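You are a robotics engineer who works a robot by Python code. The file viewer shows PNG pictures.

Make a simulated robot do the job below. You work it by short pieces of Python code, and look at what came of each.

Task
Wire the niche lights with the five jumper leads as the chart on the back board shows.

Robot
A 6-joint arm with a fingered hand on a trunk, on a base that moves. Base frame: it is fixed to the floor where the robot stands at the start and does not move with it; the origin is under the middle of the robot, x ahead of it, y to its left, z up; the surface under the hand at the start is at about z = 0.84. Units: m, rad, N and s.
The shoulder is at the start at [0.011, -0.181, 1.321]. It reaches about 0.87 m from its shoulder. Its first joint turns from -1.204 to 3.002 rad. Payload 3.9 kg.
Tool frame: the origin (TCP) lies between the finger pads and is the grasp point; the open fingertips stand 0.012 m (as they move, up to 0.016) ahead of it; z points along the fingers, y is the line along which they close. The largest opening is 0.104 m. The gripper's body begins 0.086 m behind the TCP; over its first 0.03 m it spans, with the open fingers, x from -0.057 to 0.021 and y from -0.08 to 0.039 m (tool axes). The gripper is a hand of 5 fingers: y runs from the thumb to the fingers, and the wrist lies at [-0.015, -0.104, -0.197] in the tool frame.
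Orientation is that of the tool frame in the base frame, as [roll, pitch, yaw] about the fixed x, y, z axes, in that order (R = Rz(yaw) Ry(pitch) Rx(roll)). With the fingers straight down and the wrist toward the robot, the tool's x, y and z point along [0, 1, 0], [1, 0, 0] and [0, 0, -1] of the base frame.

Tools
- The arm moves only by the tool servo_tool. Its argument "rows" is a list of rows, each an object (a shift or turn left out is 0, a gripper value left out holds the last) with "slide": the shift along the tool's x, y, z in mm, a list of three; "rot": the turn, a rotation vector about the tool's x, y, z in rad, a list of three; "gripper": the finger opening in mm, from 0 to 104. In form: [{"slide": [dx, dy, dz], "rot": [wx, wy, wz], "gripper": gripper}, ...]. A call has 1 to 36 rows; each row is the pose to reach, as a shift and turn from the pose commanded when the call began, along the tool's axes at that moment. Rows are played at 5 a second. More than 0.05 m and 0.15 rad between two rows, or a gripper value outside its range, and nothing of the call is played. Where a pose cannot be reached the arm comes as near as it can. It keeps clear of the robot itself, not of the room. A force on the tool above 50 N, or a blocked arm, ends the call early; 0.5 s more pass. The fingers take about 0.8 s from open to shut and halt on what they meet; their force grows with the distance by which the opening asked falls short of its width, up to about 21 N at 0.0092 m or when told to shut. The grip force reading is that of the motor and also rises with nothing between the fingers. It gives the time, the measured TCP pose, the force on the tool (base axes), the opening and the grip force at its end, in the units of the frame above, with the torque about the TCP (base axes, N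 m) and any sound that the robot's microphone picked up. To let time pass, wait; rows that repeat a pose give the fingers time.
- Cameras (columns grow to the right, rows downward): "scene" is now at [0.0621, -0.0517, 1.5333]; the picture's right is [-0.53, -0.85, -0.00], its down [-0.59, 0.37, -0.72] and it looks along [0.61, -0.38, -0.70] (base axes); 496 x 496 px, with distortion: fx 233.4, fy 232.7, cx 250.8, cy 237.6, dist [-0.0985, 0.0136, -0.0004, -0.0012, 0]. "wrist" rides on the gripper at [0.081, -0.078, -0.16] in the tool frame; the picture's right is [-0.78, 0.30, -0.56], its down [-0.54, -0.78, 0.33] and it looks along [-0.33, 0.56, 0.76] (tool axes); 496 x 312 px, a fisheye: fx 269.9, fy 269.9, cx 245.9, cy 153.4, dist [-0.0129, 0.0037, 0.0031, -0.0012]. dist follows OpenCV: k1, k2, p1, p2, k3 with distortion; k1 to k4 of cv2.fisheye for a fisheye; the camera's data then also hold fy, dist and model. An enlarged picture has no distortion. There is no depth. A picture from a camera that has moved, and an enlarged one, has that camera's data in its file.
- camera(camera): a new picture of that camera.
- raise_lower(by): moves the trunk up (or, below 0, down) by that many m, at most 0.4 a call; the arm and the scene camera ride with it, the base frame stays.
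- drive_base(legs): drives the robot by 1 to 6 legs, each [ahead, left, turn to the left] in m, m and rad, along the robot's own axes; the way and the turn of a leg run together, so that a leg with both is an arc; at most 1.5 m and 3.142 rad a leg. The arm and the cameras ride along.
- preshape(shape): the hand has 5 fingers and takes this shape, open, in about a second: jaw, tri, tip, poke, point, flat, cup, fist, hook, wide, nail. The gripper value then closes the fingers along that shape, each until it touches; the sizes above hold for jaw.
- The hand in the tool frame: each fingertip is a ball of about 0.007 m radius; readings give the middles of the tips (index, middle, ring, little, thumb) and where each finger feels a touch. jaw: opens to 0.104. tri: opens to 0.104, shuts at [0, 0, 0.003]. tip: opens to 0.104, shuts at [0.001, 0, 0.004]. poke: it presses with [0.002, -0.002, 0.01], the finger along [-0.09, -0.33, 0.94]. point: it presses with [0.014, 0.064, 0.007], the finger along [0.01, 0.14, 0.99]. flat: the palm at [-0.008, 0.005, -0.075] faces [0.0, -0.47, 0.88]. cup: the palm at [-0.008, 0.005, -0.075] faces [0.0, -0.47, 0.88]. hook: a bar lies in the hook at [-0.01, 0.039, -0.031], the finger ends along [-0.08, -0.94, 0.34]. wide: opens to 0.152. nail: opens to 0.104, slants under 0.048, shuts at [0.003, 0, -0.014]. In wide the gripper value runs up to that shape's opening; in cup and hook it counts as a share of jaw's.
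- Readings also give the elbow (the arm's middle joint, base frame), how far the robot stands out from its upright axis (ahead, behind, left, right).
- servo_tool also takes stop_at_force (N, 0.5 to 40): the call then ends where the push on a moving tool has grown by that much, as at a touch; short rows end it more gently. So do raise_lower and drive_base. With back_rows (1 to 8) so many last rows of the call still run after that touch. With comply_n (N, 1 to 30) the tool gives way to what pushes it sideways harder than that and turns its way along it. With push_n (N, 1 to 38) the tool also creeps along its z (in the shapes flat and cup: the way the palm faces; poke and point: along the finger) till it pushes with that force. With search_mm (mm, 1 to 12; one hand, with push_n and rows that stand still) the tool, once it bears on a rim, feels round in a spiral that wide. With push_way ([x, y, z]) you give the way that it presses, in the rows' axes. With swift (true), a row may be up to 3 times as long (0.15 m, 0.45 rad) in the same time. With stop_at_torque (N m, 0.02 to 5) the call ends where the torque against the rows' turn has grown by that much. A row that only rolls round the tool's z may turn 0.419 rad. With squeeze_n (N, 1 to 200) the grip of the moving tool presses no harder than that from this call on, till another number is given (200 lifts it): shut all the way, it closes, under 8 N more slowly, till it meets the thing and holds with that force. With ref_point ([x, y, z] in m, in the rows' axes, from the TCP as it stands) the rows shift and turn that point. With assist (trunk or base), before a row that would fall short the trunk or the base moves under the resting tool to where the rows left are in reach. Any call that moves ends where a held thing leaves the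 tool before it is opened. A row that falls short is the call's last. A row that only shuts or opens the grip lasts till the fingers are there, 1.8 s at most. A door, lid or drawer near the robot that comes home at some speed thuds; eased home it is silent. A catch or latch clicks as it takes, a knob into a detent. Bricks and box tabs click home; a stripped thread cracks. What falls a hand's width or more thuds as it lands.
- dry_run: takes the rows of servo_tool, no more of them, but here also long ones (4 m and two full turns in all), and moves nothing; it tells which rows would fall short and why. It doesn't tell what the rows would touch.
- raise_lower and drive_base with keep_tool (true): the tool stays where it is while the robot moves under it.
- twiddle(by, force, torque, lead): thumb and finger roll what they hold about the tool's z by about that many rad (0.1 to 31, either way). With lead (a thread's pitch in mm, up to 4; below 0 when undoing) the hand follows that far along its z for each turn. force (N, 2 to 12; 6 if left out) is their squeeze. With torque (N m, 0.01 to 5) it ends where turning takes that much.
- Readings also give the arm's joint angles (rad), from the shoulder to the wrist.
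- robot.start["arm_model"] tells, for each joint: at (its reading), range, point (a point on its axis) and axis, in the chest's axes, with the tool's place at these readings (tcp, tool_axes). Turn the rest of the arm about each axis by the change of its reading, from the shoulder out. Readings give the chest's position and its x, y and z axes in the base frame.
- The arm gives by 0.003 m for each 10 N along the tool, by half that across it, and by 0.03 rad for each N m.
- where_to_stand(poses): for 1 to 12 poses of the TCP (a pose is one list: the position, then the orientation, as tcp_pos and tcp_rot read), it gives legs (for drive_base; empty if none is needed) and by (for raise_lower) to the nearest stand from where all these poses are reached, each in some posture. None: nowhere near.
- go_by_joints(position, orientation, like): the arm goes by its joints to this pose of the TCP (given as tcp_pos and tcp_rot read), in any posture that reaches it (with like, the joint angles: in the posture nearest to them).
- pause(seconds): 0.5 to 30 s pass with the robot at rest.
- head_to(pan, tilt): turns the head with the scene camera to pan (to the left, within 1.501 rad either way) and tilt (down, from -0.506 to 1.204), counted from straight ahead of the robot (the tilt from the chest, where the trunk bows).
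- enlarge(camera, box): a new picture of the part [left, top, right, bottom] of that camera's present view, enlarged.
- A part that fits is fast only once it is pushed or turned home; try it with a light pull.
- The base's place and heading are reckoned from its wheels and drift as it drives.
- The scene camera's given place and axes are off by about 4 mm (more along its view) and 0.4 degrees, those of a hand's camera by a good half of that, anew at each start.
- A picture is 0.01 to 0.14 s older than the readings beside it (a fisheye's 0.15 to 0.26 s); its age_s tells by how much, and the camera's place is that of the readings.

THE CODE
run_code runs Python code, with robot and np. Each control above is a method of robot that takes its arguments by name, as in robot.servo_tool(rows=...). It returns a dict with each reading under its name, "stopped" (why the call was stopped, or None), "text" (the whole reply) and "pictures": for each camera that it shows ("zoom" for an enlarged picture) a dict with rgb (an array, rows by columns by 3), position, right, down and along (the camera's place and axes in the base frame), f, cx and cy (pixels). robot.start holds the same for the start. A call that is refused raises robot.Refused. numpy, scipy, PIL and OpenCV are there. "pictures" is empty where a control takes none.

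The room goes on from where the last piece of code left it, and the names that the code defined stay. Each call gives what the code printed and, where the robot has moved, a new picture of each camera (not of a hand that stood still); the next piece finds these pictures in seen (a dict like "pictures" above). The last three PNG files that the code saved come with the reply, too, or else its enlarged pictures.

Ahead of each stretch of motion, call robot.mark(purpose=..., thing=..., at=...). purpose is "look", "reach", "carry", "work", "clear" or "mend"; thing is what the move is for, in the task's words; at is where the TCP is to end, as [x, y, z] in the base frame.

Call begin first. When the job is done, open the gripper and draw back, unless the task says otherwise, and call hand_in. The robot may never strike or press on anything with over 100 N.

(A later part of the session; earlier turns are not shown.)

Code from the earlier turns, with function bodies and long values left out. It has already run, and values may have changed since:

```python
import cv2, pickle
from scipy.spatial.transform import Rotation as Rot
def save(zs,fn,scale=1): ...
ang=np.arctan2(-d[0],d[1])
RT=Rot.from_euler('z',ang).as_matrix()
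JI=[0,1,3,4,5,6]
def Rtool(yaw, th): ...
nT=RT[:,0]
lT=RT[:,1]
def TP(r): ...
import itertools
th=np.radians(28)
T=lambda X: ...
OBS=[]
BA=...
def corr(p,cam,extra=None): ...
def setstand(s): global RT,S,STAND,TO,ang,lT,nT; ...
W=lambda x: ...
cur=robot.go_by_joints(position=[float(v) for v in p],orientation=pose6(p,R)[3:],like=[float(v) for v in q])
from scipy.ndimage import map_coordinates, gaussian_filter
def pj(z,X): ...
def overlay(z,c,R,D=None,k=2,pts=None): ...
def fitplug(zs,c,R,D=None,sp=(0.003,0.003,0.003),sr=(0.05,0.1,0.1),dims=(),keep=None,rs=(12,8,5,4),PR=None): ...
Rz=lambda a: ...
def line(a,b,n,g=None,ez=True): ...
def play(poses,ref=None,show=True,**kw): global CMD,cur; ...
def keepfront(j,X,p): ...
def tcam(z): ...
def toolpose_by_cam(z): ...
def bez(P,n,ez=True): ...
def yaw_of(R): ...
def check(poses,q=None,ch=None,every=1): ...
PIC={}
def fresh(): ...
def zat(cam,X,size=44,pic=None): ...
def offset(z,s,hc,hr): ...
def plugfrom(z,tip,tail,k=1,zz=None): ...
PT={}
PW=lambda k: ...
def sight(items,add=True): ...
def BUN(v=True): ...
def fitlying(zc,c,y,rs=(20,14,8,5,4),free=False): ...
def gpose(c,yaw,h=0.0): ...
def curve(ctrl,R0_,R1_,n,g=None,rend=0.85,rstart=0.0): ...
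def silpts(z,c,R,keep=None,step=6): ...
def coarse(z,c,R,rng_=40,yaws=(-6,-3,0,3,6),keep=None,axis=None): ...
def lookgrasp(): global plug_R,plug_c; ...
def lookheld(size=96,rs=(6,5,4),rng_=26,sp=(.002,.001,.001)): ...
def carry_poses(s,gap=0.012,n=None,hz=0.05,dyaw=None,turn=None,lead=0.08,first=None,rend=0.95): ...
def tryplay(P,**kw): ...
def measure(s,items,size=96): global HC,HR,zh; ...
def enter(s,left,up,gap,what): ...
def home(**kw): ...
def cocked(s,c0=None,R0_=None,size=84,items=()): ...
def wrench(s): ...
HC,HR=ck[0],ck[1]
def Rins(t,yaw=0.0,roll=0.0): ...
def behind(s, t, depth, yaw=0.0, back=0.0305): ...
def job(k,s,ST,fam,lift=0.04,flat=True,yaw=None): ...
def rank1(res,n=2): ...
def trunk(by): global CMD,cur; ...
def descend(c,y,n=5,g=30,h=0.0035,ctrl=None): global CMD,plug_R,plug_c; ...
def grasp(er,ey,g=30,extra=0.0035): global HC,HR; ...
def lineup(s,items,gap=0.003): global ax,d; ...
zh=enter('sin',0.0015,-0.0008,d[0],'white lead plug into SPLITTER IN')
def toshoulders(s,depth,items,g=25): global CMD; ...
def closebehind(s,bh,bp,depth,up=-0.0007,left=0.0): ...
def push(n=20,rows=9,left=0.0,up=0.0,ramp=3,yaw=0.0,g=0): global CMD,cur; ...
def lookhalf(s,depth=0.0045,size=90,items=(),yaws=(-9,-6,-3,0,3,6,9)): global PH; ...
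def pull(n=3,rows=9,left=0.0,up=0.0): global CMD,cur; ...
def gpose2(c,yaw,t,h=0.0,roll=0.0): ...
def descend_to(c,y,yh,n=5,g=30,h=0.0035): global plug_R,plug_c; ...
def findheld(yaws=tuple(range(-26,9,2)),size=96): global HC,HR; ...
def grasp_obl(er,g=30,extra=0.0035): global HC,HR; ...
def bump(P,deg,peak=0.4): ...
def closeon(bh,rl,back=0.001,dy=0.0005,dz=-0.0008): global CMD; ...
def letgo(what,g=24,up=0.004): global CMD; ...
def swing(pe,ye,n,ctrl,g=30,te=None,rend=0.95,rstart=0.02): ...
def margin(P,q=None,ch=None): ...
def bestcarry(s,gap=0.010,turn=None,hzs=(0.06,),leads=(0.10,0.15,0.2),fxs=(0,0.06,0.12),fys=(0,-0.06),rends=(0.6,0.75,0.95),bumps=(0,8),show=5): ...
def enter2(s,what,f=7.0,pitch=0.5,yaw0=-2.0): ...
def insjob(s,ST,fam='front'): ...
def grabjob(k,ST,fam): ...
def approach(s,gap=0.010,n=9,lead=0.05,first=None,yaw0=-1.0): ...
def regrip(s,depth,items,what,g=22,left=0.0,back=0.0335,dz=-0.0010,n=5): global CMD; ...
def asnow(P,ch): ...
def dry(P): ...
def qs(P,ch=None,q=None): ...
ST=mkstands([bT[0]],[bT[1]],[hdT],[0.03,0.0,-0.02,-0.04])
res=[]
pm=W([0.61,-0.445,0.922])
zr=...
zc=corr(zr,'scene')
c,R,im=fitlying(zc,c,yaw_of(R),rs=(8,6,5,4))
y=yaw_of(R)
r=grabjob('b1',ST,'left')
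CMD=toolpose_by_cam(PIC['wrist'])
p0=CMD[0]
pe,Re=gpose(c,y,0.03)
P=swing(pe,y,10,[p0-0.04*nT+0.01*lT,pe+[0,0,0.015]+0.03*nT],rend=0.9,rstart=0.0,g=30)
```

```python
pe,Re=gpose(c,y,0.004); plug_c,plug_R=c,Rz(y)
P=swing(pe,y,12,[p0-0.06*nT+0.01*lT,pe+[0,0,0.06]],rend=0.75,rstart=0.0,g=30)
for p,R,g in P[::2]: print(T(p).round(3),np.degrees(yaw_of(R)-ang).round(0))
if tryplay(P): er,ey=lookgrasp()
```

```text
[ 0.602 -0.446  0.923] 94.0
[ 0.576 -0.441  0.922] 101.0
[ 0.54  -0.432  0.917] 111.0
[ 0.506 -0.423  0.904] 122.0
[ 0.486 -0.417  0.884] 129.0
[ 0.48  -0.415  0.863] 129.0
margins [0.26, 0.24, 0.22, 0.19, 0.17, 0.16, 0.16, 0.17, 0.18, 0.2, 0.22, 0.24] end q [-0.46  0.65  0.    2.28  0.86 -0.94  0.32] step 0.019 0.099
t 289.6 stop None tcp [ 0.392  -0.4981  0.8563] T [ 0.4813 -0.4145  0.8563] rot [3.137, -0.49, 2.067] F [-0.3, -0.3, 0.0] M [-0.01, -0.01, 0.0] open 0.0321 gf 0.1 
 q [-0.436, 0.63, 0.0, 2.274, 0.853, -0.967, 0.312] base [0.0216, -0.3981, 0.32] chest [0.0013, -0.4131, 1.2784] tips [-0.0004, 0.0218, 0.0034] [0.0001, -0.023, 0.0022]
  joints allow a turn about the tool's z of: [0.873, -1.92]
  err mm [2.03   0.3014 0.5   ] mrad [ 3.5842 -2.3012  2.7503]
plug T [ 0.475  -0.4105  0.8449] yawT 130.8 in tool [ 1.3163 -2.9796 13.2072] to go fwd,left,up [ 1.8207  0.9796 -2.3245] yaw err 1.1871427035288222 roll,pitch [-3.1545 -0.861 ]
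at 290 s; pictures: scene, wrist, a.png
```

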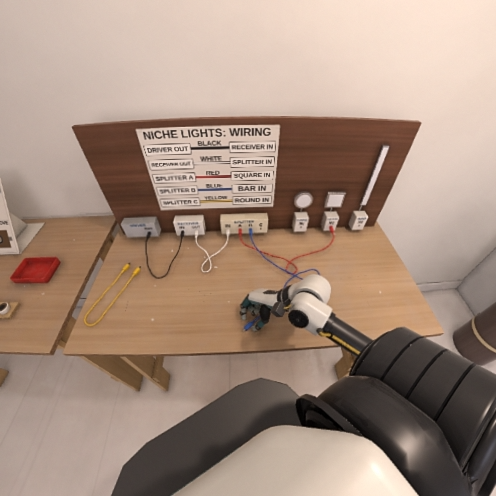

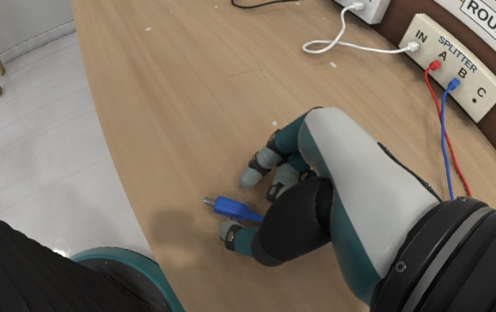

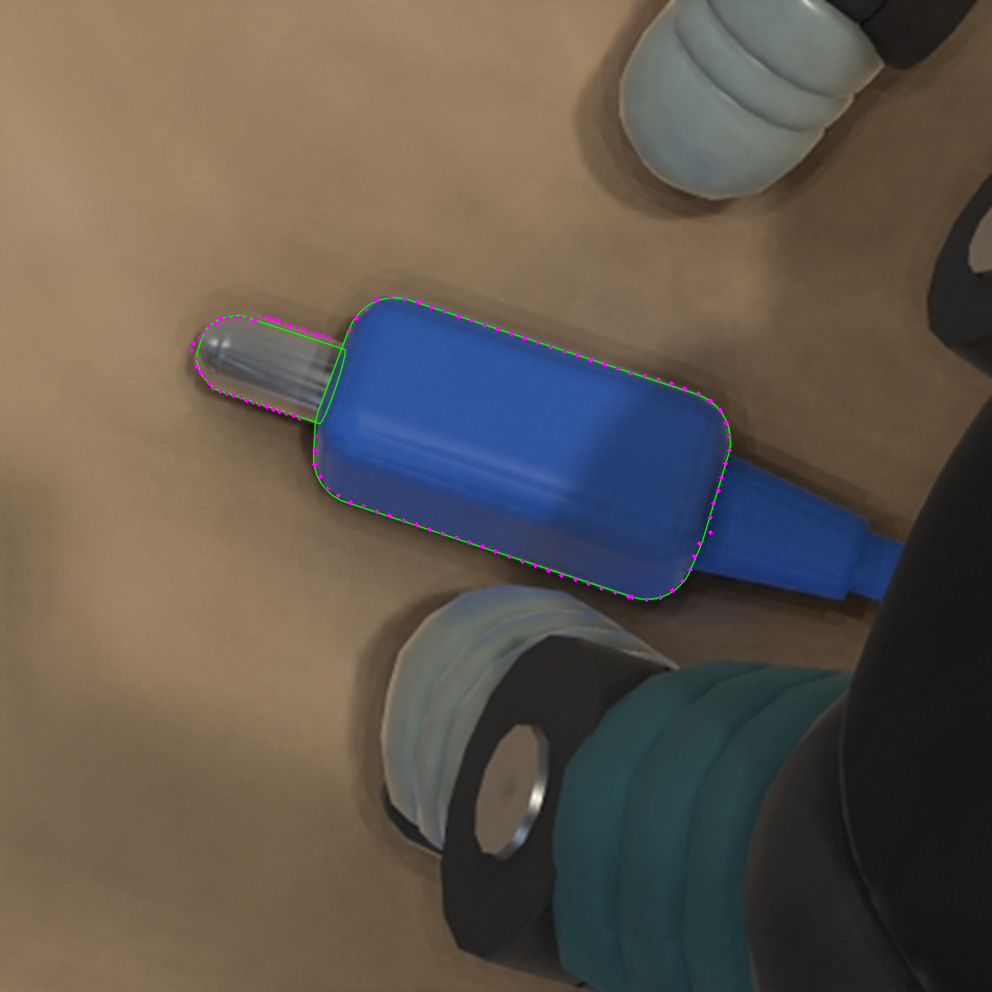

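```python
ok=grasp(er,ey,extra=0.004); print(ok)
def carry2(s,ctrl,n,rend,gap=0.010,dyaw=0.0,rstart=0.02,bp=0):
    p0,R0c=CMD; y0=yaw_of(R0c); y1=ang-dyaw; Re=Rtool(y1,th)
    pe=S[s]-gap*nT-Re@(HC+0.022*(Rtool(0,th).T@Rz(dyaw)[:,0]))
    pts,ts=bez([p0]+ctrl(p0,pe)+[pe],n); u=np.clip((ts-rstart)/(rend-rstart),0,1)
    dy=(y1-y0+np.pi)%(2*np.pi)-np.pi
    return [(p,Rtool(y0+dy*a,th+np.radians(bp)*np.sin(np.pi*t)**2),0) for p,a,t in zip(pts,u,ts)]
res=[]
for fx,fy,lead,ly,rend in itertools.product([0.12,0.2,0.28],[0.0,0.06,0.12],[0.12,0.18],[0.0],[0.6,0.75,0.9]):
    n=int(np.ceil(22/(rend-0.02)))
    if n>36: n=36
    P=carry2('bar',lambda p0,pe:[p0+fx*nT+fy*lT+[0,0,0.09],pe-lead*nT+ly*lT+[0,0,0.03]],n,rend)
    w,dq=margin(P); res.append((w,dq,(fx,fy,lead,rend),P))
res.sort(key=lambda r:-(r[0]-0.3*r[1]-0.002*len(r[3])))
for r in res[:6]: print(round(r[0],2),round(r[1],2),r[2],len(r[3]),dry(r[3]))
P=res[0][3]; check(P); print(qs(P)[::3])
for p,R,g in P[::2]: print(T(p).round(3),np.degrees(yaw_of(R)-ang).round(0))
```

```text
t 291.3 stop stopped in row 5: the force on the tool changed by as much as was asked; the commanded pose now lies on the row's line, as far along as the tool got tcp [ 0.3921 -0.498   0.853 ] T [ 0.4814 -0.4144  0.853 ] rot [3.137, -0.492, 2.086] F [0.0, 1.0, 0.7] M [-0.01, -0.02, 0.02] open 0.0299 gf 0.0 
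 q [-0.429, 0.621, 0.0, 2.264, 0.871, -0.976, 0.279] base [0.0216, -0.3981, 0.32] chest [0.0013, -0.4131, 1.2784] tips [0.0001, 0.0234, 0.0032] [0.0001, -0.023, 0.0022]
  touch: [-, -, -, -, [-0.0051, -0.0251, 0.0114]] | joints allow a turn about the tool's z of: [0.873, -1.92] | stopped in row 5: the force on the tool changed by as much as was asked; the commanded pose now lies on the row's line, as far along as the tool got
  err mm [ 4.0197 -0.3705  2.7   ] mrad [ 5.1474 -0.9276  1.0267]
t 293.2 stop None tcp [ 0.392  -0.4983  0.8532] T [ 0.4813 -0.4147  0.8532] rot [3.137, -0.492, 2.086] F [0.1, -0.6, 0.6] M [-0.04, 0.02, 0.02] open 0.0096 gf 9.1 
 q [-0.433, 0.625, 0.0, 2.265, 0.871, -0.972, 0.281] base [0.0216, -0.3981, 0.32] chest [0.0014, -0.4131, 1.2784] tips [0.0006, 0.0096, 0.003] [0.0012, -0.0127, 0.0031]
  touch: [[0.0006, 0.0038, 0.0027], -, -, -, [0.0008, -0.0085, 0.0033]] | joints allow a turn about the tool's z of: [0.873, -1.92]
  err mm [-0.0402 -0.3137 -0.1   ] mrad [0. 0. 0.]
held c [ 2.2735 -0.8381  9.9346] tip [21.9911 -1.8747 19.6373] roll,pitch,yaw deg [-0.4377 -1.7969  2.7021]
True
0.28 0.17 (0.28, 0.12, 0.12, 0.75) 31 every row is in reach
0.27 0.13 (0.28, 0.12, 0.12, 0.6) 36 every row is in reach
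0.27 0.13 (0.28, 0.06, 0.12, 0.6) 36 every row is in reach
0.27 0.13 (0.28, 0.12, 0.18, 0.6) 36 every row is in reach
0.27 0.14 (0.28, 0.0, 0.12, 0.6) 36 every row is in reach
0.26 0.14 (0.2, 0.12, 0.12, 0.6) 36 every row is in reach
margins [0.28, 0.29, 0.3, 0.32, 0.33, 0.34, 0.36, 0.37, 0.39, 0.4, 0.42, 0.44, 0.46, 0.48, 0.45, 0.4, 0.36, 0.34, 0.34, 0.38, 0.43, 0.44, 0.44, 0.45, 0.47, 0.49, 0.5, 0.5, 0.51, 0.5, 0.5] end q [ 0.23  0.88  0.    1.    0.1  -1.12  2.05] step 0.036 0.138
[[-0.39  0.64  2.24  0.9  -0.98  0.28]
 [-0.28  0.56  2.2   0.77 -1.05  0.43]
 [-0.19  0.51  2.15  0.56 -1.09  0.68]
 [-0.16  0.55  2.11  0.33 -1.1   1.04]
 [-0.2   0.69  2.06  0.15 -1.14  1.51]
 [-0.29  0.92  1.97  0.11 -1.22  2.01]
 [-0.29  1.03  1.8   0.18 -1.34  2.32]
 [-0.12  0.99  1.54  0.2  -1.41  2.36]
 [-0.06  1.    1.34  0.22 -1.26  2.26]
 [ 0.1   0.94  1.14  0.17 -1.17  2.14]
 [ 0.23  0.88  1.    0.1  -1.12  2.05]]
[ 0.492 -0.41   0.857] 131.0
[ 0.52  -0.402  0.866] 125.0
[ 0.554 -0.398  0.876] 117.0
[ 0.589 -0.405  0.888] 106.0
[ 0.624 -0.426  0.899] 93.0
[ 0.654 -0.465  0.907] 79.0
[ 0.68  -0.518  0.914] 64.0
[ 0.699 -0.583  0.917] 49.0
[ 0.715 -0.652  0.917] 33.0
[ 0.728 -0.719  0.915] 17.0
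[ 0.741 -0.776  0.911] 3.0
[ 0.755 -0.821  0.907] -0.0
[ 0.769 -0.85   0.902] -0.0
[ 0.783 -0.867  0.897] -0.0
[ 0.796 -0.874  0.894] -0.0
[ 0.806 -0.876  0.891] -0.0
at 293 s; pictures: scene, wrist, b.png
```

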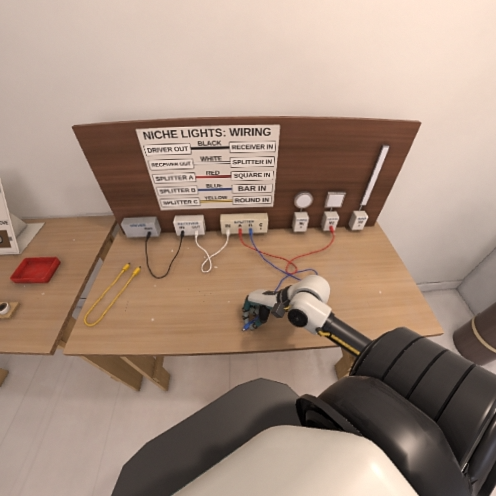

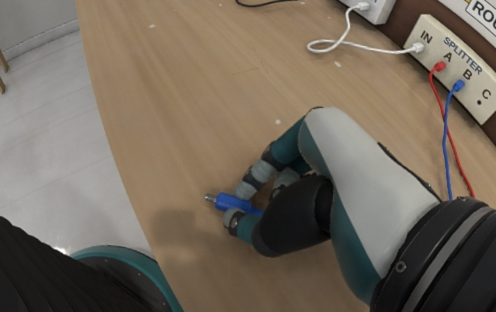

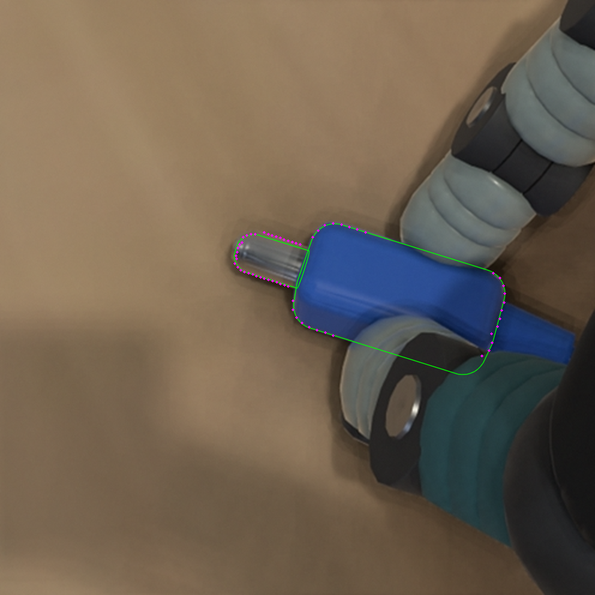

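```python
robot.mark(purpose='carry',thing='blue lead plug to BAR IN',at=[float(v) for v in P[-1][0]])
PB=P; play(P[:23])
fresh(); zt_=zat('scene',W([0.68,-0.62,0.84]),130); save(zt_,'a.png',2)
```

```text
t 298.6 stop None tcp [ 0.5823 -0.946   0.9059] T [ 0.7545 -0.8173  0.9059] rot [3.136, -0.483, -0.187] F [-0.5, -0.4, -0.6] M [0.03, -0.01, 0.0] open 0.0091 gf 9.7 
 q [-0.12, 1.002, 0.0, 1.506, 0.202, -1.384, 2.339] base [0.0216, -0.3981, 0.32] chest [0.0014, -0.4137, 1.2783] tips [0.0014, 0.0088, 0.0033] [0.0006, -0.013, 0.0024]
  touch: [[0.0025, 0.0045, 0.0039], -, -, -, [0.0012, -0.0067, 0.0027]] | joints allow a turn about the tool's z of: [1.396, -0.698]
  err mm [-0.0961  3.4325 -0.6607] mrad [-4.966   5.6743  4.5938]
at 299 s; pictures: scene, wrist, a.png
```

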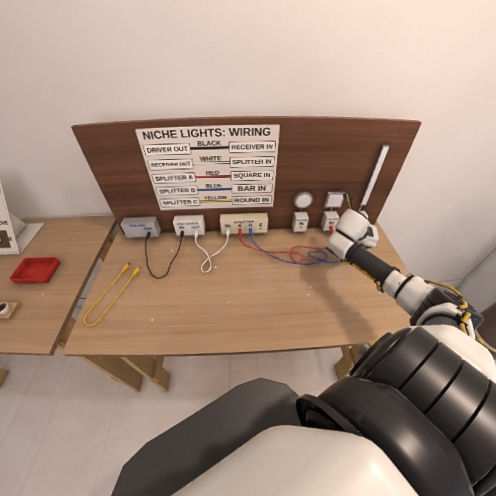

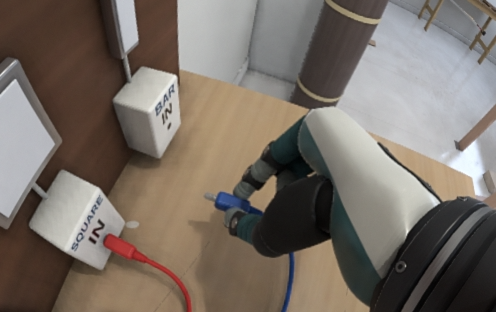

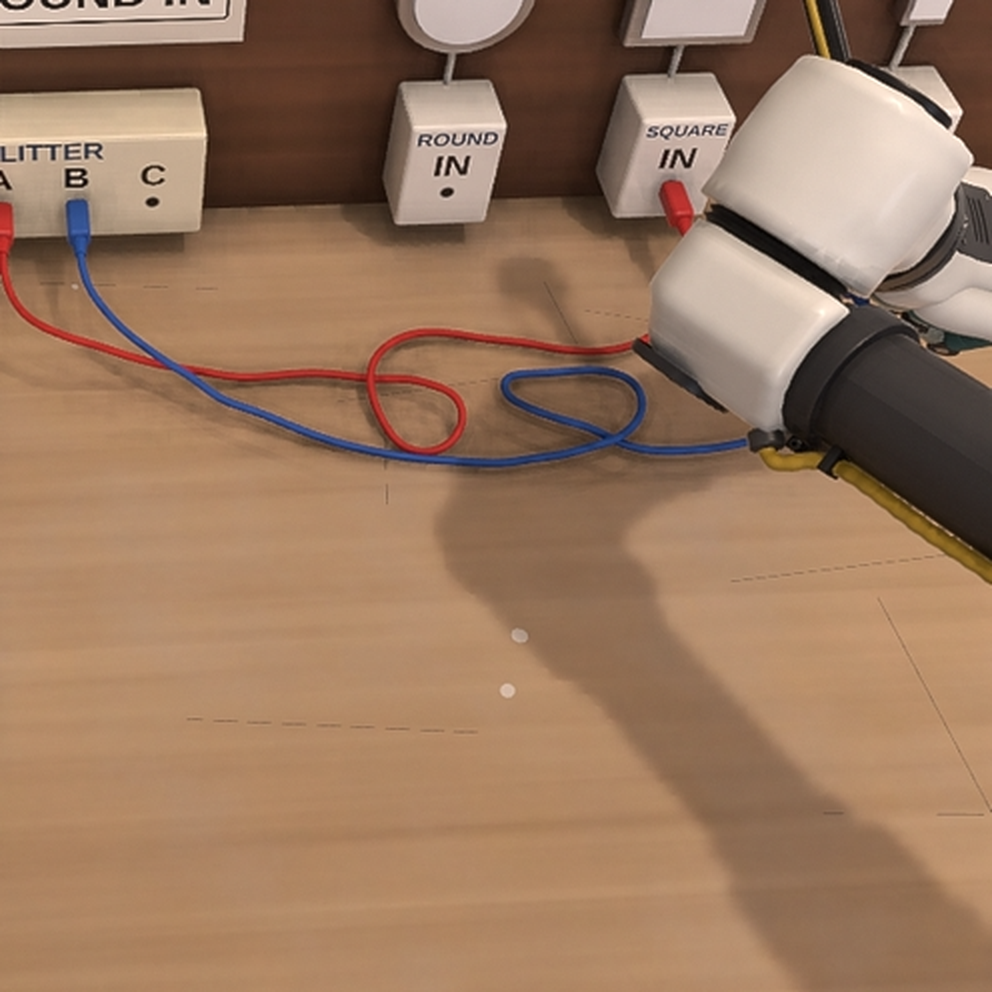

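```python
strip=sight([('wrist','bar'),('wrist','m3')]); BUN(False)
findheld(tuple(range(-14,15,2)))
fresh(); CMD=toolpose_by_cam(PIC['wrist'])
P=approach('bar',n=7,lead=0.025,first=-0.03*lT+0.012*nT)
if tryplay(P):
    findheld(tuple(range(-14,15,2)))
    fresh(); p,R=toolpose_by_cam(PIC['wrist'])
    d,ax=measure('bar',['m3'])
```

```text
held c [ 4.293  -1.3829  8.863 ] roll,pitch,yaw deg [-2.3501 -7.4797  1.325 ]
margins [0.45, 0.46, 0.48, 0.51, 0.51, 0.51, 0.49] end q [ 0.26  0.86  0.    0.97  0.07 -1.14  2.08] step 0.017 0.011
t 309.4 stop None tcp [ 0.6212 -1.0139  0.8903] T [ 0.8061 -0.8764  0.8903] rot [-3.136, -0.495, -0.243] F [1.0, -0.4, 0.3] M [0.01, 0.02, 0.01] open 0.0098 gf 9.8 
 q [0.239, 0.876, 0.0, 1.016, 0.075, -1.169, 2.105] base [0.0216, -0.3981, 0.32] chest [0.0018, -0.4139, 1.2784] tips [0.0014, 0.0088, 0.0033] [0.0018, -0.0134, 0.0028]
  touch: [[0.0018, 0.0044, 0.0024], -, -, -, [0.0011, -0.0074, 0.0028]] | joints allow a turn about the tool's z of: [0.524, -1.222]
  err mm [ 1.3833 -0.8679  3.6671] mrad [ 4.6452 -6.5202 -4.9178]
held c [ 4.3329 -1.5565  8.7203] roll,pitch,yaw deg [-2.9294 -8.615   0.6552]
cost 119.6 n 165 maxres mm 0.38 sz 0.8834+-0.0009 zt 0.8384 sy [-0.0497 -0.1777 -0.2317 -0.3516 -0.3977 -0.4377 -0.4777 -0.6347 -0.7547 -0.8748]
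 stand [ 0.0001  0.0021 -0.195 ] cams [[ 0.515  -5.5019 -0.5159 -3.373   1.0771  2.3009]
 [-0.9619 -0.1551 -2.8864  1.9873  0.2751  1.1176]] max view [1.2838 1.4014 1.0564 1.9175 4.204  7.0254]
held c [ 4.9504 -1.4895  8.5697] tip [26.1324 -1.9641 14.4941] roll,pitch,yaw deg [ -3.6412 -12.3713   1.2653]
hole - tip (ahead,left,up) mm [ 8.1983  1.1316 -5.2085] plug axis yaw,pitch-up deg [-1.485  12.7991]
at 314 s; pictures: scene, wrist, a.png
```

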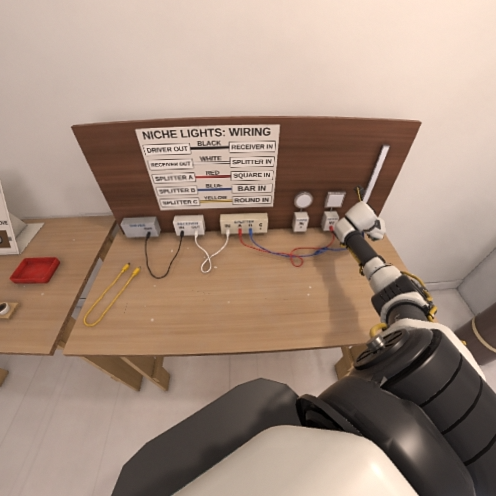

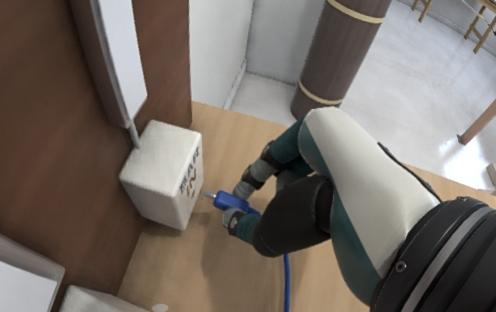

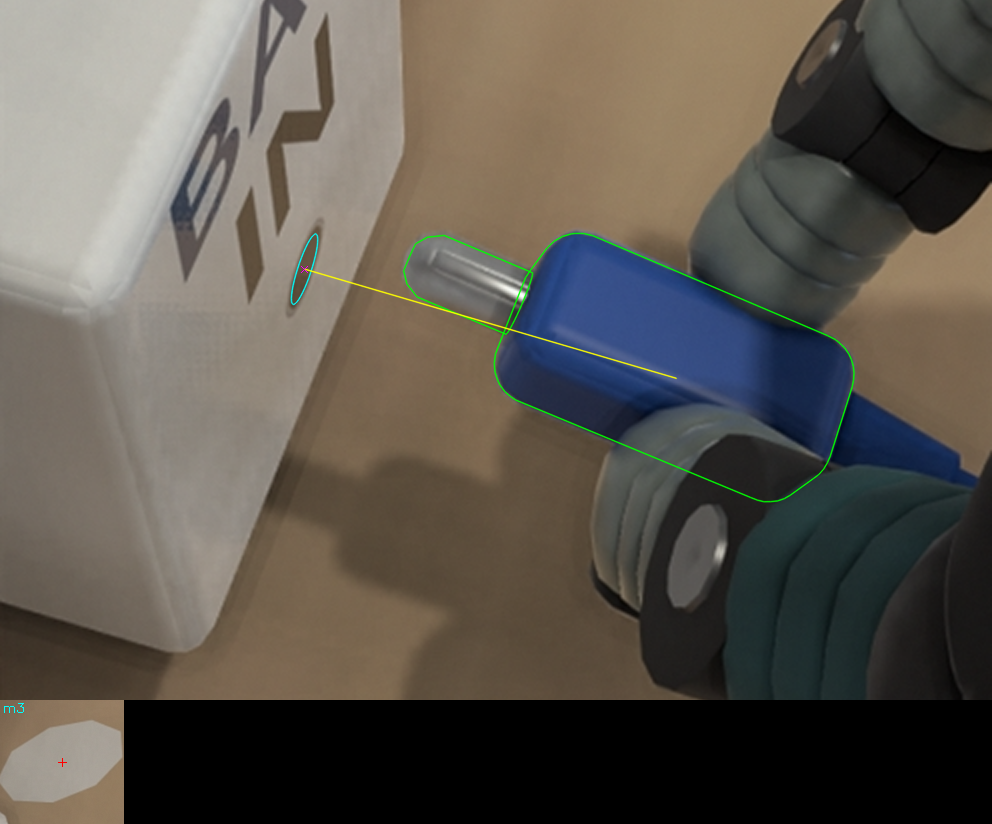

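```python
zt_=tcam(zh); c_,R_=HC,HR
for i in range(3):
    c_,R_,_,pts=fitplug(zt_,c_,R_,sp=(.002,.001,.0007),sr=(0.05,0.08,.06),rs=(5,4),keep=keepfront)
    print(c_*1000,np.degrees(Rot.from_matrix(Rtool(0,th)@R_).as_euler('xyz')))
HC,HR=c_,R_; d,ax=offset(zh,'bar',HC,HR); save(overlay(zt_,c_,R_,pts=pts[0]),'a.png',0.8)
sc=corr(PIC['scene'],'scene') if False else None
z=zat('scene',W([0.87,-0.80,1.03]),90); save(z,'b.png',1.6); zq=corr(z,'scene')
im=z['rgb'].copy()
for X in [0.887,0.87]:
    for Y in [-0.72,-0.79,-0.86]:
        for Z in [0.98,1.02,1.06]:
            u=pj(zq,W([X,Y,Z])[None])[0]; cv2.circle(im,(int(u[0]),int(u[1])),2,(0,255,0) if X>0.88 else (255,0,255),-1)
save(im,'b.png',1.6)
```

```text
[ 5.0416 -1.5548  8.4097] [ -3.9285 -13.5001   1.6726]
[ 5.0843 -1.5924  8.3261] [ -3.7357 -13.5279   1.6552]
[ 5.1278 -1.6433  8.2396] [ -3.8705 -13.8293   1.7005]
hole - tip (ahead,left,up) mm [ 8.3197  0.8155 -6.1285] plug axis yaw,pitch-up deg [-1.0539 14.2585]
at 317 s; pictures: a.png, b.png
```

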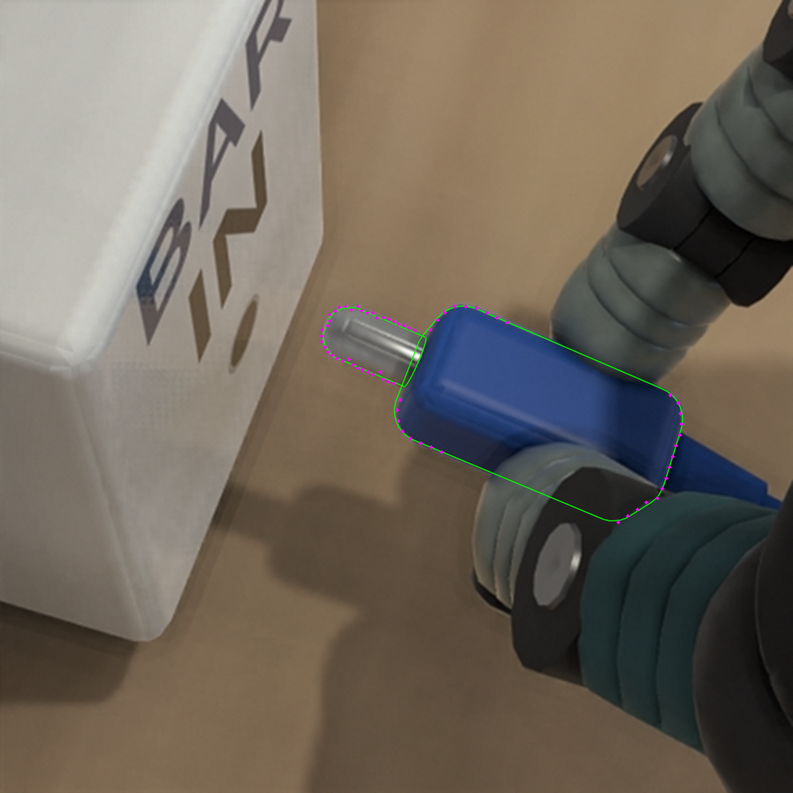

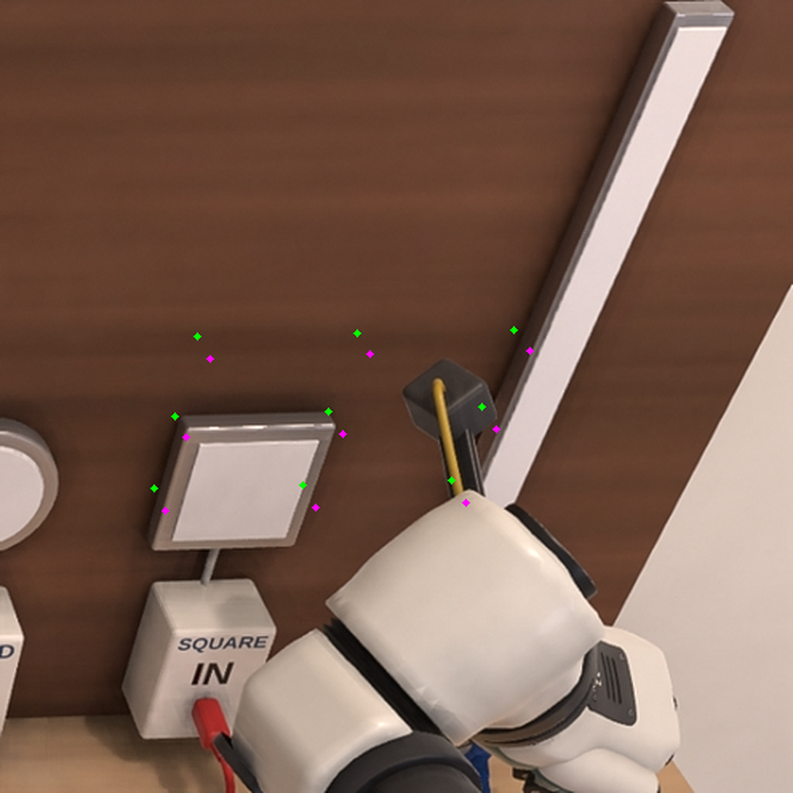

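```python
p0,R0c=CMD; tipt=HC+0.022*HR[:,0]; tip=p0+R0c@tipt
Rn=Rot.from_rotvec(lT*np.radians(10)).as_matrix()@R0c
tg=(tip+RT@(d-np.array([0.005,0,0]))-Rn@tipt,Rn)
if tryplay(line(CMD,tg,4,0)):
    d,ax=measure('bar',['m3'])
```

```text
margins [0.48, 0.44, 0.39, 0.35] end q [ 0.52  0.8   0.    0.72 -0.01 -1.2   1.84] step 0.001 0.055
t 321.9 stop None tcp [ 0.6254 -1.0143  0.888 ] T [ 0.8103 -0.876   0.888 ] rot [3.139, -0.32, -0.24] F [0.1, -0.2, 0.7] M [0.01, 0.03, -0.01] open 0.0096 gf 9.0 
 q [0.497, 0.813, 0.0, 0.775, 0.003, -1.232, 1.852] base [0.0216, -0.3981, 0.32] chest [0.0022, -0.4151, 1.2781] tips [0.001, 0.0095, 0.004] [0.0017, -0.0135, 0.0017]
  touch: [[0.0003, 0.0053, 0.0033], -, -, -, [0.0012, -0.007, 0.0026]] | joints allow a turn about the tool's z of: [0.175, -1.396]
  err mm [ 1.8765 -1.262   2.312 ] mrad [ 4.317  -5.892  -5.9617]
cost 170.7 n 167 maxres mm 0.76 sz 0.8837+-0.0008 zt 0.8390 sy [-0.05   -0.1777 -0.2316 -0.3513 -0.3972 -0.4371 -0.477  -0.6337 -0.7534 -0.8733]
 stand [-0.0004  0.0017 -0.1948] cams [[ 1.0777 -6.1784  1.0159 -3.9855  0.9456  2.1446]
 [-1.0047  0.0884 -2.4467  2.6277  0.515   0.897 ]] max view [1.4273 2.9298 2.5832 6.3483 4.1887 7.1091]
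held c [ 4.7734 -1.2332  8.2027] tip [26.2076 -0.9328 13.151 ] roll,pitch,yaw deg [ -3.0004 -14.999   -0.8102]
hole - tip (ahead,left,up) mm [ 6.2767  9.0679 -0.3616] plug axis yaw,pitch-up deg [-3.3944  5.505 ]
at 325 s; pictures: scene, wrist, a.png
```

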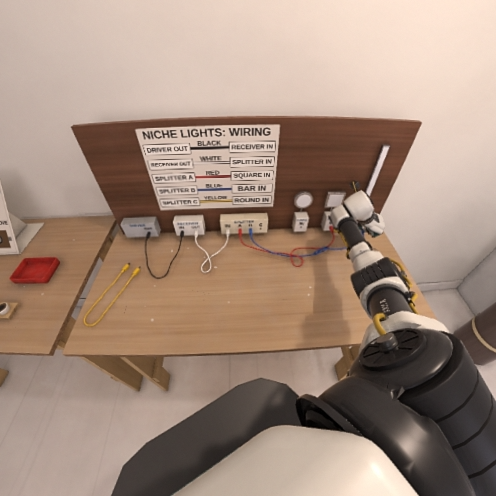

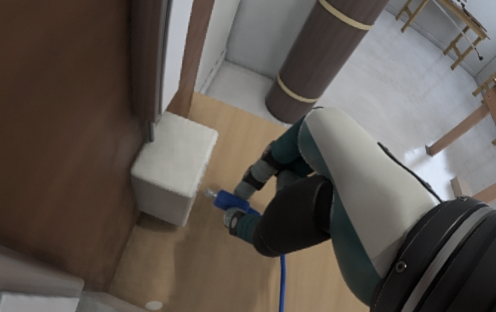

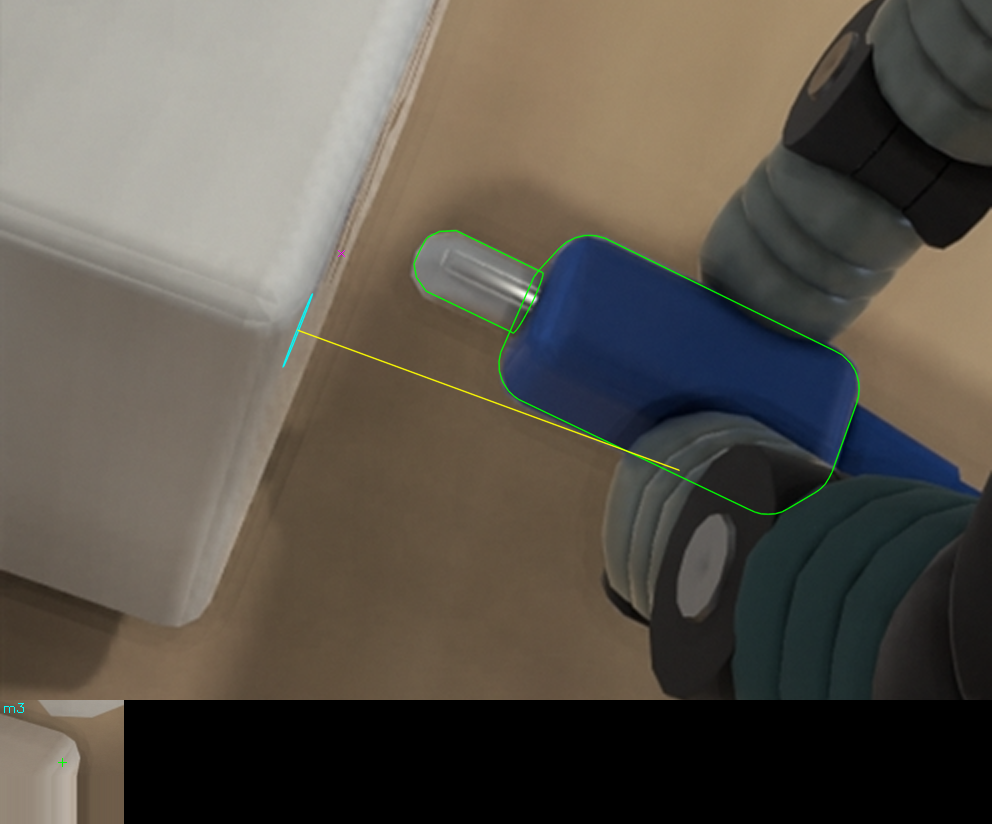

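```python
print([(o[4],round(o[5]),round(o[6])) for o in OBS[-6:]])
bad=OBS[-2:]; del OBS[-2:]
BA['views'].pop(bad[0][2],None); BUN()
zprev=dict(OBS[-1][3]); print(OBS[-1][4]); vprev=OBS[-1][2]; zprev['rgb']=zt_['rgb']
zpv=corr(zprev,'wrist',BA['cams']['wrist']+BA['views'][vprev]); print('view corr',BA['views'][vprev]*1000)
zcv=corr(zh,'wrist',BA['cams']['wrist']+BA['views'][vprev]); zc0=corr(zh,'wrist')
def edgew(z,rgb,dzb=-0.016):
    g=gaussian_filter(np.log(rgb.astype(float)+10).mean(2),0.8); ws=np.arange(0.012,0.034,0.0001); prof=[]
    for w in ws:
        X=S['bar']+w*lT+np.array([0,0,dzb])+np.linspace(0.005,0.012,12)[:,None]*nT; u=pj(z,X); prof.append(map_coordinates(g,[u[:,1],u[:,0]],order=1,mode='nearest').mean())
    gr=np.abs(np.gradient(np.array(prof))); return ws[np.argmax(gr)]*1000
print('w prev',edgew(zpv,zt_['rgb']),'now (same view corr)',edgew(zcv,zh['rgb']),'now (none)',edgew(zc0,zh['rgb']))
M=lambda q:np.c_[q['right'],q['down'],q['along']]
ztc=tcam(zh); c_,R_=HC,HR
for i in range(2): c_,R_,_,pts=fitplug(ztc,c_,R_,sp=(.002,.001,.0007),sr=(0.05,0.08,.06),rs=(5,4),keep=keepfront)
print(c_*1000,np.degrees(Rot.from_matrix(Rtool(0,th)@R_).as_euler('xyz')))
for zc in (zcv,zc0):
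    R=M(zc)@M(ztc).T; p=zc['position']-R@ztc['position']
    for cc,rr in ((HC,HR),(c_,R_)):
        a_=RT.T@R@rr[:,0]; print(RT.T@(S['bar']-p-R@(cc+0.022*rr[:,0]))*1000,np.degrees([np.arctan2(a_[1],a_[0]),np.arcsin(a_[2])]))
im=overlay(ztc,c_,R_,pts=pts[0]); X=S['bar']-np.array([0,0.03])[:,None]*nT; cv2.polylines(im,[np.round(((pj(zcv,X)+0.5)*2-0.5)*16).astype(np.int32)],False,(255,255,0),1,cv2.LINE_AA,4); save(im,'a.png')
```

```text
[('C', 260, 252), ('C', 274, 257), ('bar', 285, 264), ('bar', 152, 209), ('bar', 170, 201), ('m3', 231, 480)]
cost 119.6 n 165 maxres mm 0.38 sz 0.8834+-0.0009 zt 0.8384 sy [-0.0497 -0.1777 -0.2317 -0.3516 -0.3977 -0.4377 -0.4777 -0.6347 -0.7547 -0.8748]
 stand [ 0.0001  0.0021 -0.195 ] cams [[ 0.515  -5.5019 -0.5159 -3.373   1.0771  2.3009]
 [-0.9619 -0.1551 -2.8864  1.9873  0.2751  1.1176]] max view [1.2838 1.4014 1.0564 1.9175 4.204  7.0254]
bar
view corr [-0.0766 -0.1238  0.0034  0.1883 -0.1152  0.0548]
w prev 26.49999999999991 now (same view corr) 25.49999999999992 now (none) 25.59999999999992
[ 4.8387 -1.2778  8.125 ] [ -2.3801 -14.9721  -0.9278]
[ 5.9868  2.5965 -0.4953] [-3.4139  5.5228]
[ 5.9493  2.5971 -0.5795] [-3.5281  5.4963]
[ 6.1388  2.4904 -0.4487] [-3.4182  5.5126]
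[ 6.1012  2.491  -0.5329] [-3.5324  5.4862]
at 325 s; pictures: a.png
```

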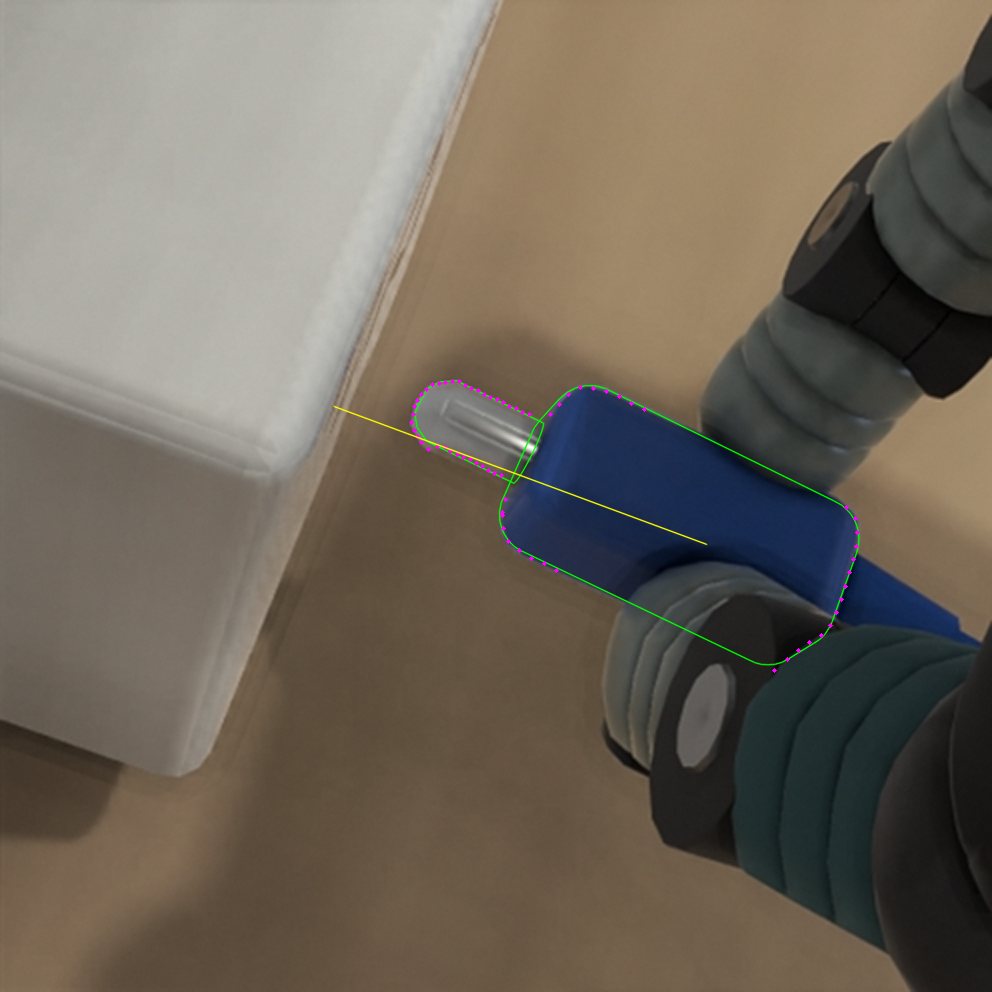

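```python
HC,HR=c_,R_
def enter3(s,what,d,dy,rise=0.0,f=6.0):
    p0,R0c=CMD; tipt=HC+0.022*HR[:,0]; tip=p0+R0c@tipt
    Rn=Rz(np.radians(dy))@R0c
    at=lambda gap:tip+RT@(d-np.array([gap,0,0]))-Rn@tipt+np.array([0,0,rise*np.clip((-gap-0.001)/0.003,0,1)])
    g0=min(d[0]-0.001,0.004)
    P=line(CMD,(at(g0),Rn),2,0,False)+[(at(g),Rn,0) for g in np.arange(g0-0.0015,-0.0105,-0.0015)]
    robot.mark(purpose='work',thing=what,at=[float(v) for v in at(-0.009)])
    pb=TP(cur)[0]; play(P,stop_at_force=f); print('moved',RT.T@(TP(cur)[0]-pb)*1000,'F',RT.T@cur['wrist_force'])
    return cocked(s)
r=enter3('bar','blue lead plug into BAR IN',np.array([0.006,0.0016,-0.0005]),1.5,rise=0.0018)
```

```text
t 327.4 stop stopped in row 11: the force on the tool changed by as much as was asked; the commanded pose now lies on the row's line, as far along as the tool got tcp [ 0.6343 -1.0167  0.8892] T [ 0.8195 -0.8766  0.8892] rot [3.139, -0.312, -0.216] F [-3.9, 0.2, -0.2] M [0.03, -0.02, 0.01] open 0.0084 gf 21.4 
 q [0.59, 0.794, 0.0, 0.66, -0.04, -1.173, 1.796] base [0.0216, -0.3981, 0.32] chest [0.0012, -0.4131, 1.2782] tips [0.0013, 0.0098, 0.0039] [-0.0003, -0.0118, 0.0024]
  touch: [[0.0016, 0.0042, 0.0031], -, -, -, [-0.0002, -0.0068, 0.0019]] | joints allow a turn about the tool's z of: [0.175, -1.396] | stopped in row 11: the force on the tool changed by as much as was asked; the commanded pose now lies on the row's line, as far along as the tool got
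  err mm [-4.4304 -2.732   2.212 ] mrad [ 4.5991  2.217  -8.1599]
moved [ 9.1963 -0.6303  1.2   ] F [-3.8649 -0.5594 -0.2   ]
in tool [ 3.9173 -0.5312  8.3997] [ -3.3918 -15.6746   6.2544] axis yaw,pitch [4.9216 5.5881] centre - hole (T) mm [-17.9491  -1.4705  -1.9149]
at 327 s; pictures: scene, wrist, a.png
```

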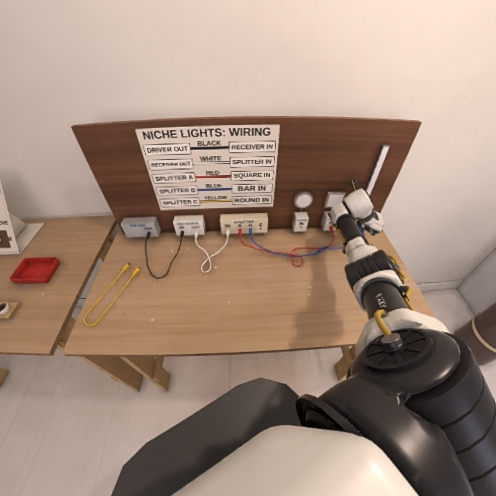

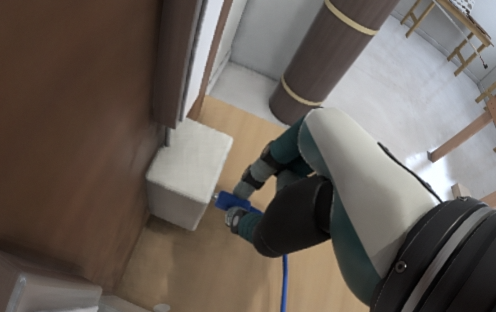

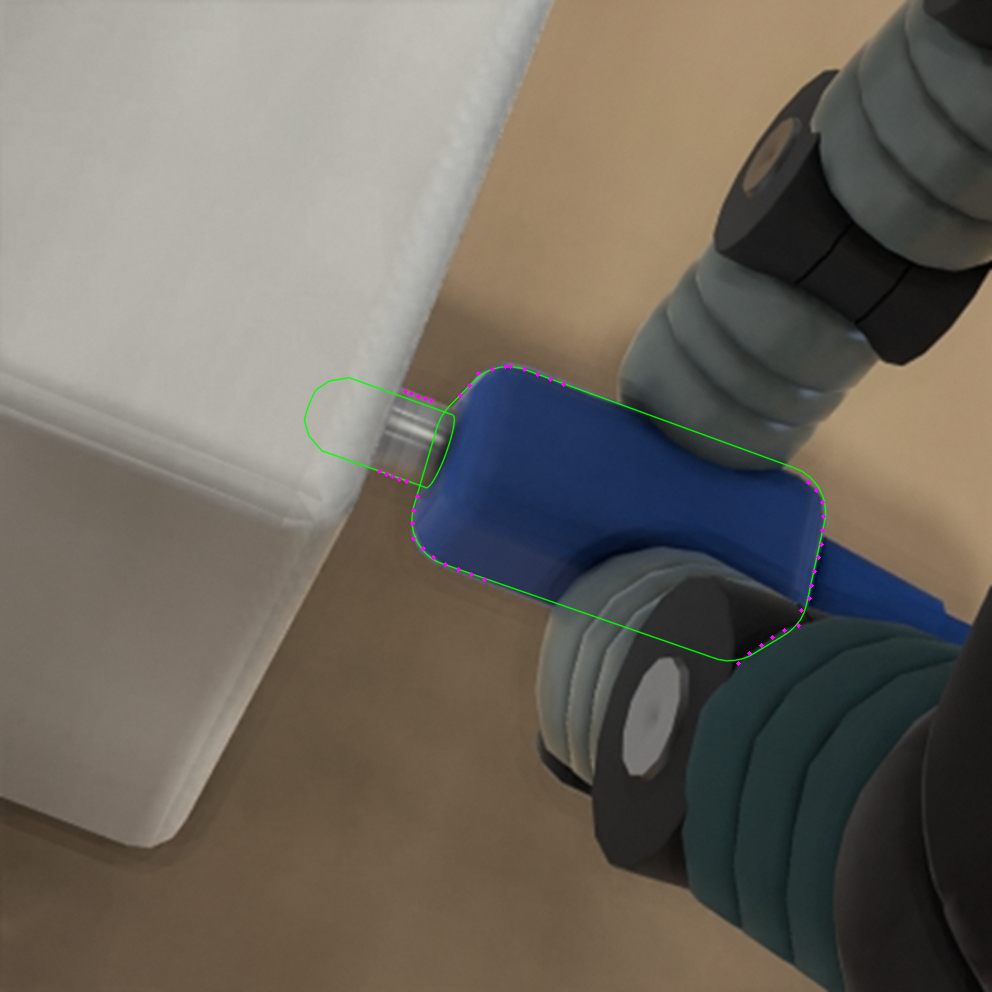

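```python
bh,rl=regrip('bar',0.003,[],'back of the blue plug at BAR IN',g=20,n=6)
```

```text
margins [0.26, 0.36, 0.46, 0.53, 0.58, 0.42, 0.31] end q [-0.08  0.9   0.    1.11 -0.17 -0.83  2.69] step 0.004 0.124
t 329.9 stop None tcp [ 0.6155 -1.0118  0.8873] T [ 0.8001 -0.8755  0.8873] rot [3.133, -0.88, -0.185] F [0.4, -0.2, -0.9] M [0.0, 0.02, 0.0] open 0.0219 gf 0.1 
 q [-0.11, 0.913, 0.0, 1.157, -0.183, -0.855, 2.719] base [0.0216, -0.398, 0.32] chest [0.001, -0.4134, 1.2782] tips [-0.0001, 0.0171, 0.0042] [-0.0006, -0.0176, 0.0016]
  joints allow a turn about the tool's z of: [1.745, -0.524]
  err mm [-0.2244  0.5513  1.384 ] mrad [-5.4625 -7.3626  3.3638]
plug centre - hole [-18.2897   0.4604  -0.7191] yaw,pitch [-0.3091  3.3298] 
 relief - hole [-37.2573   0.5628  -1.8227] balls - hole [-38.905    0.5446  -1.2852] by reading [-42.3489  -0.4035  -1.2364]
at 330 s; pictures: scene, wrist, a.png
```

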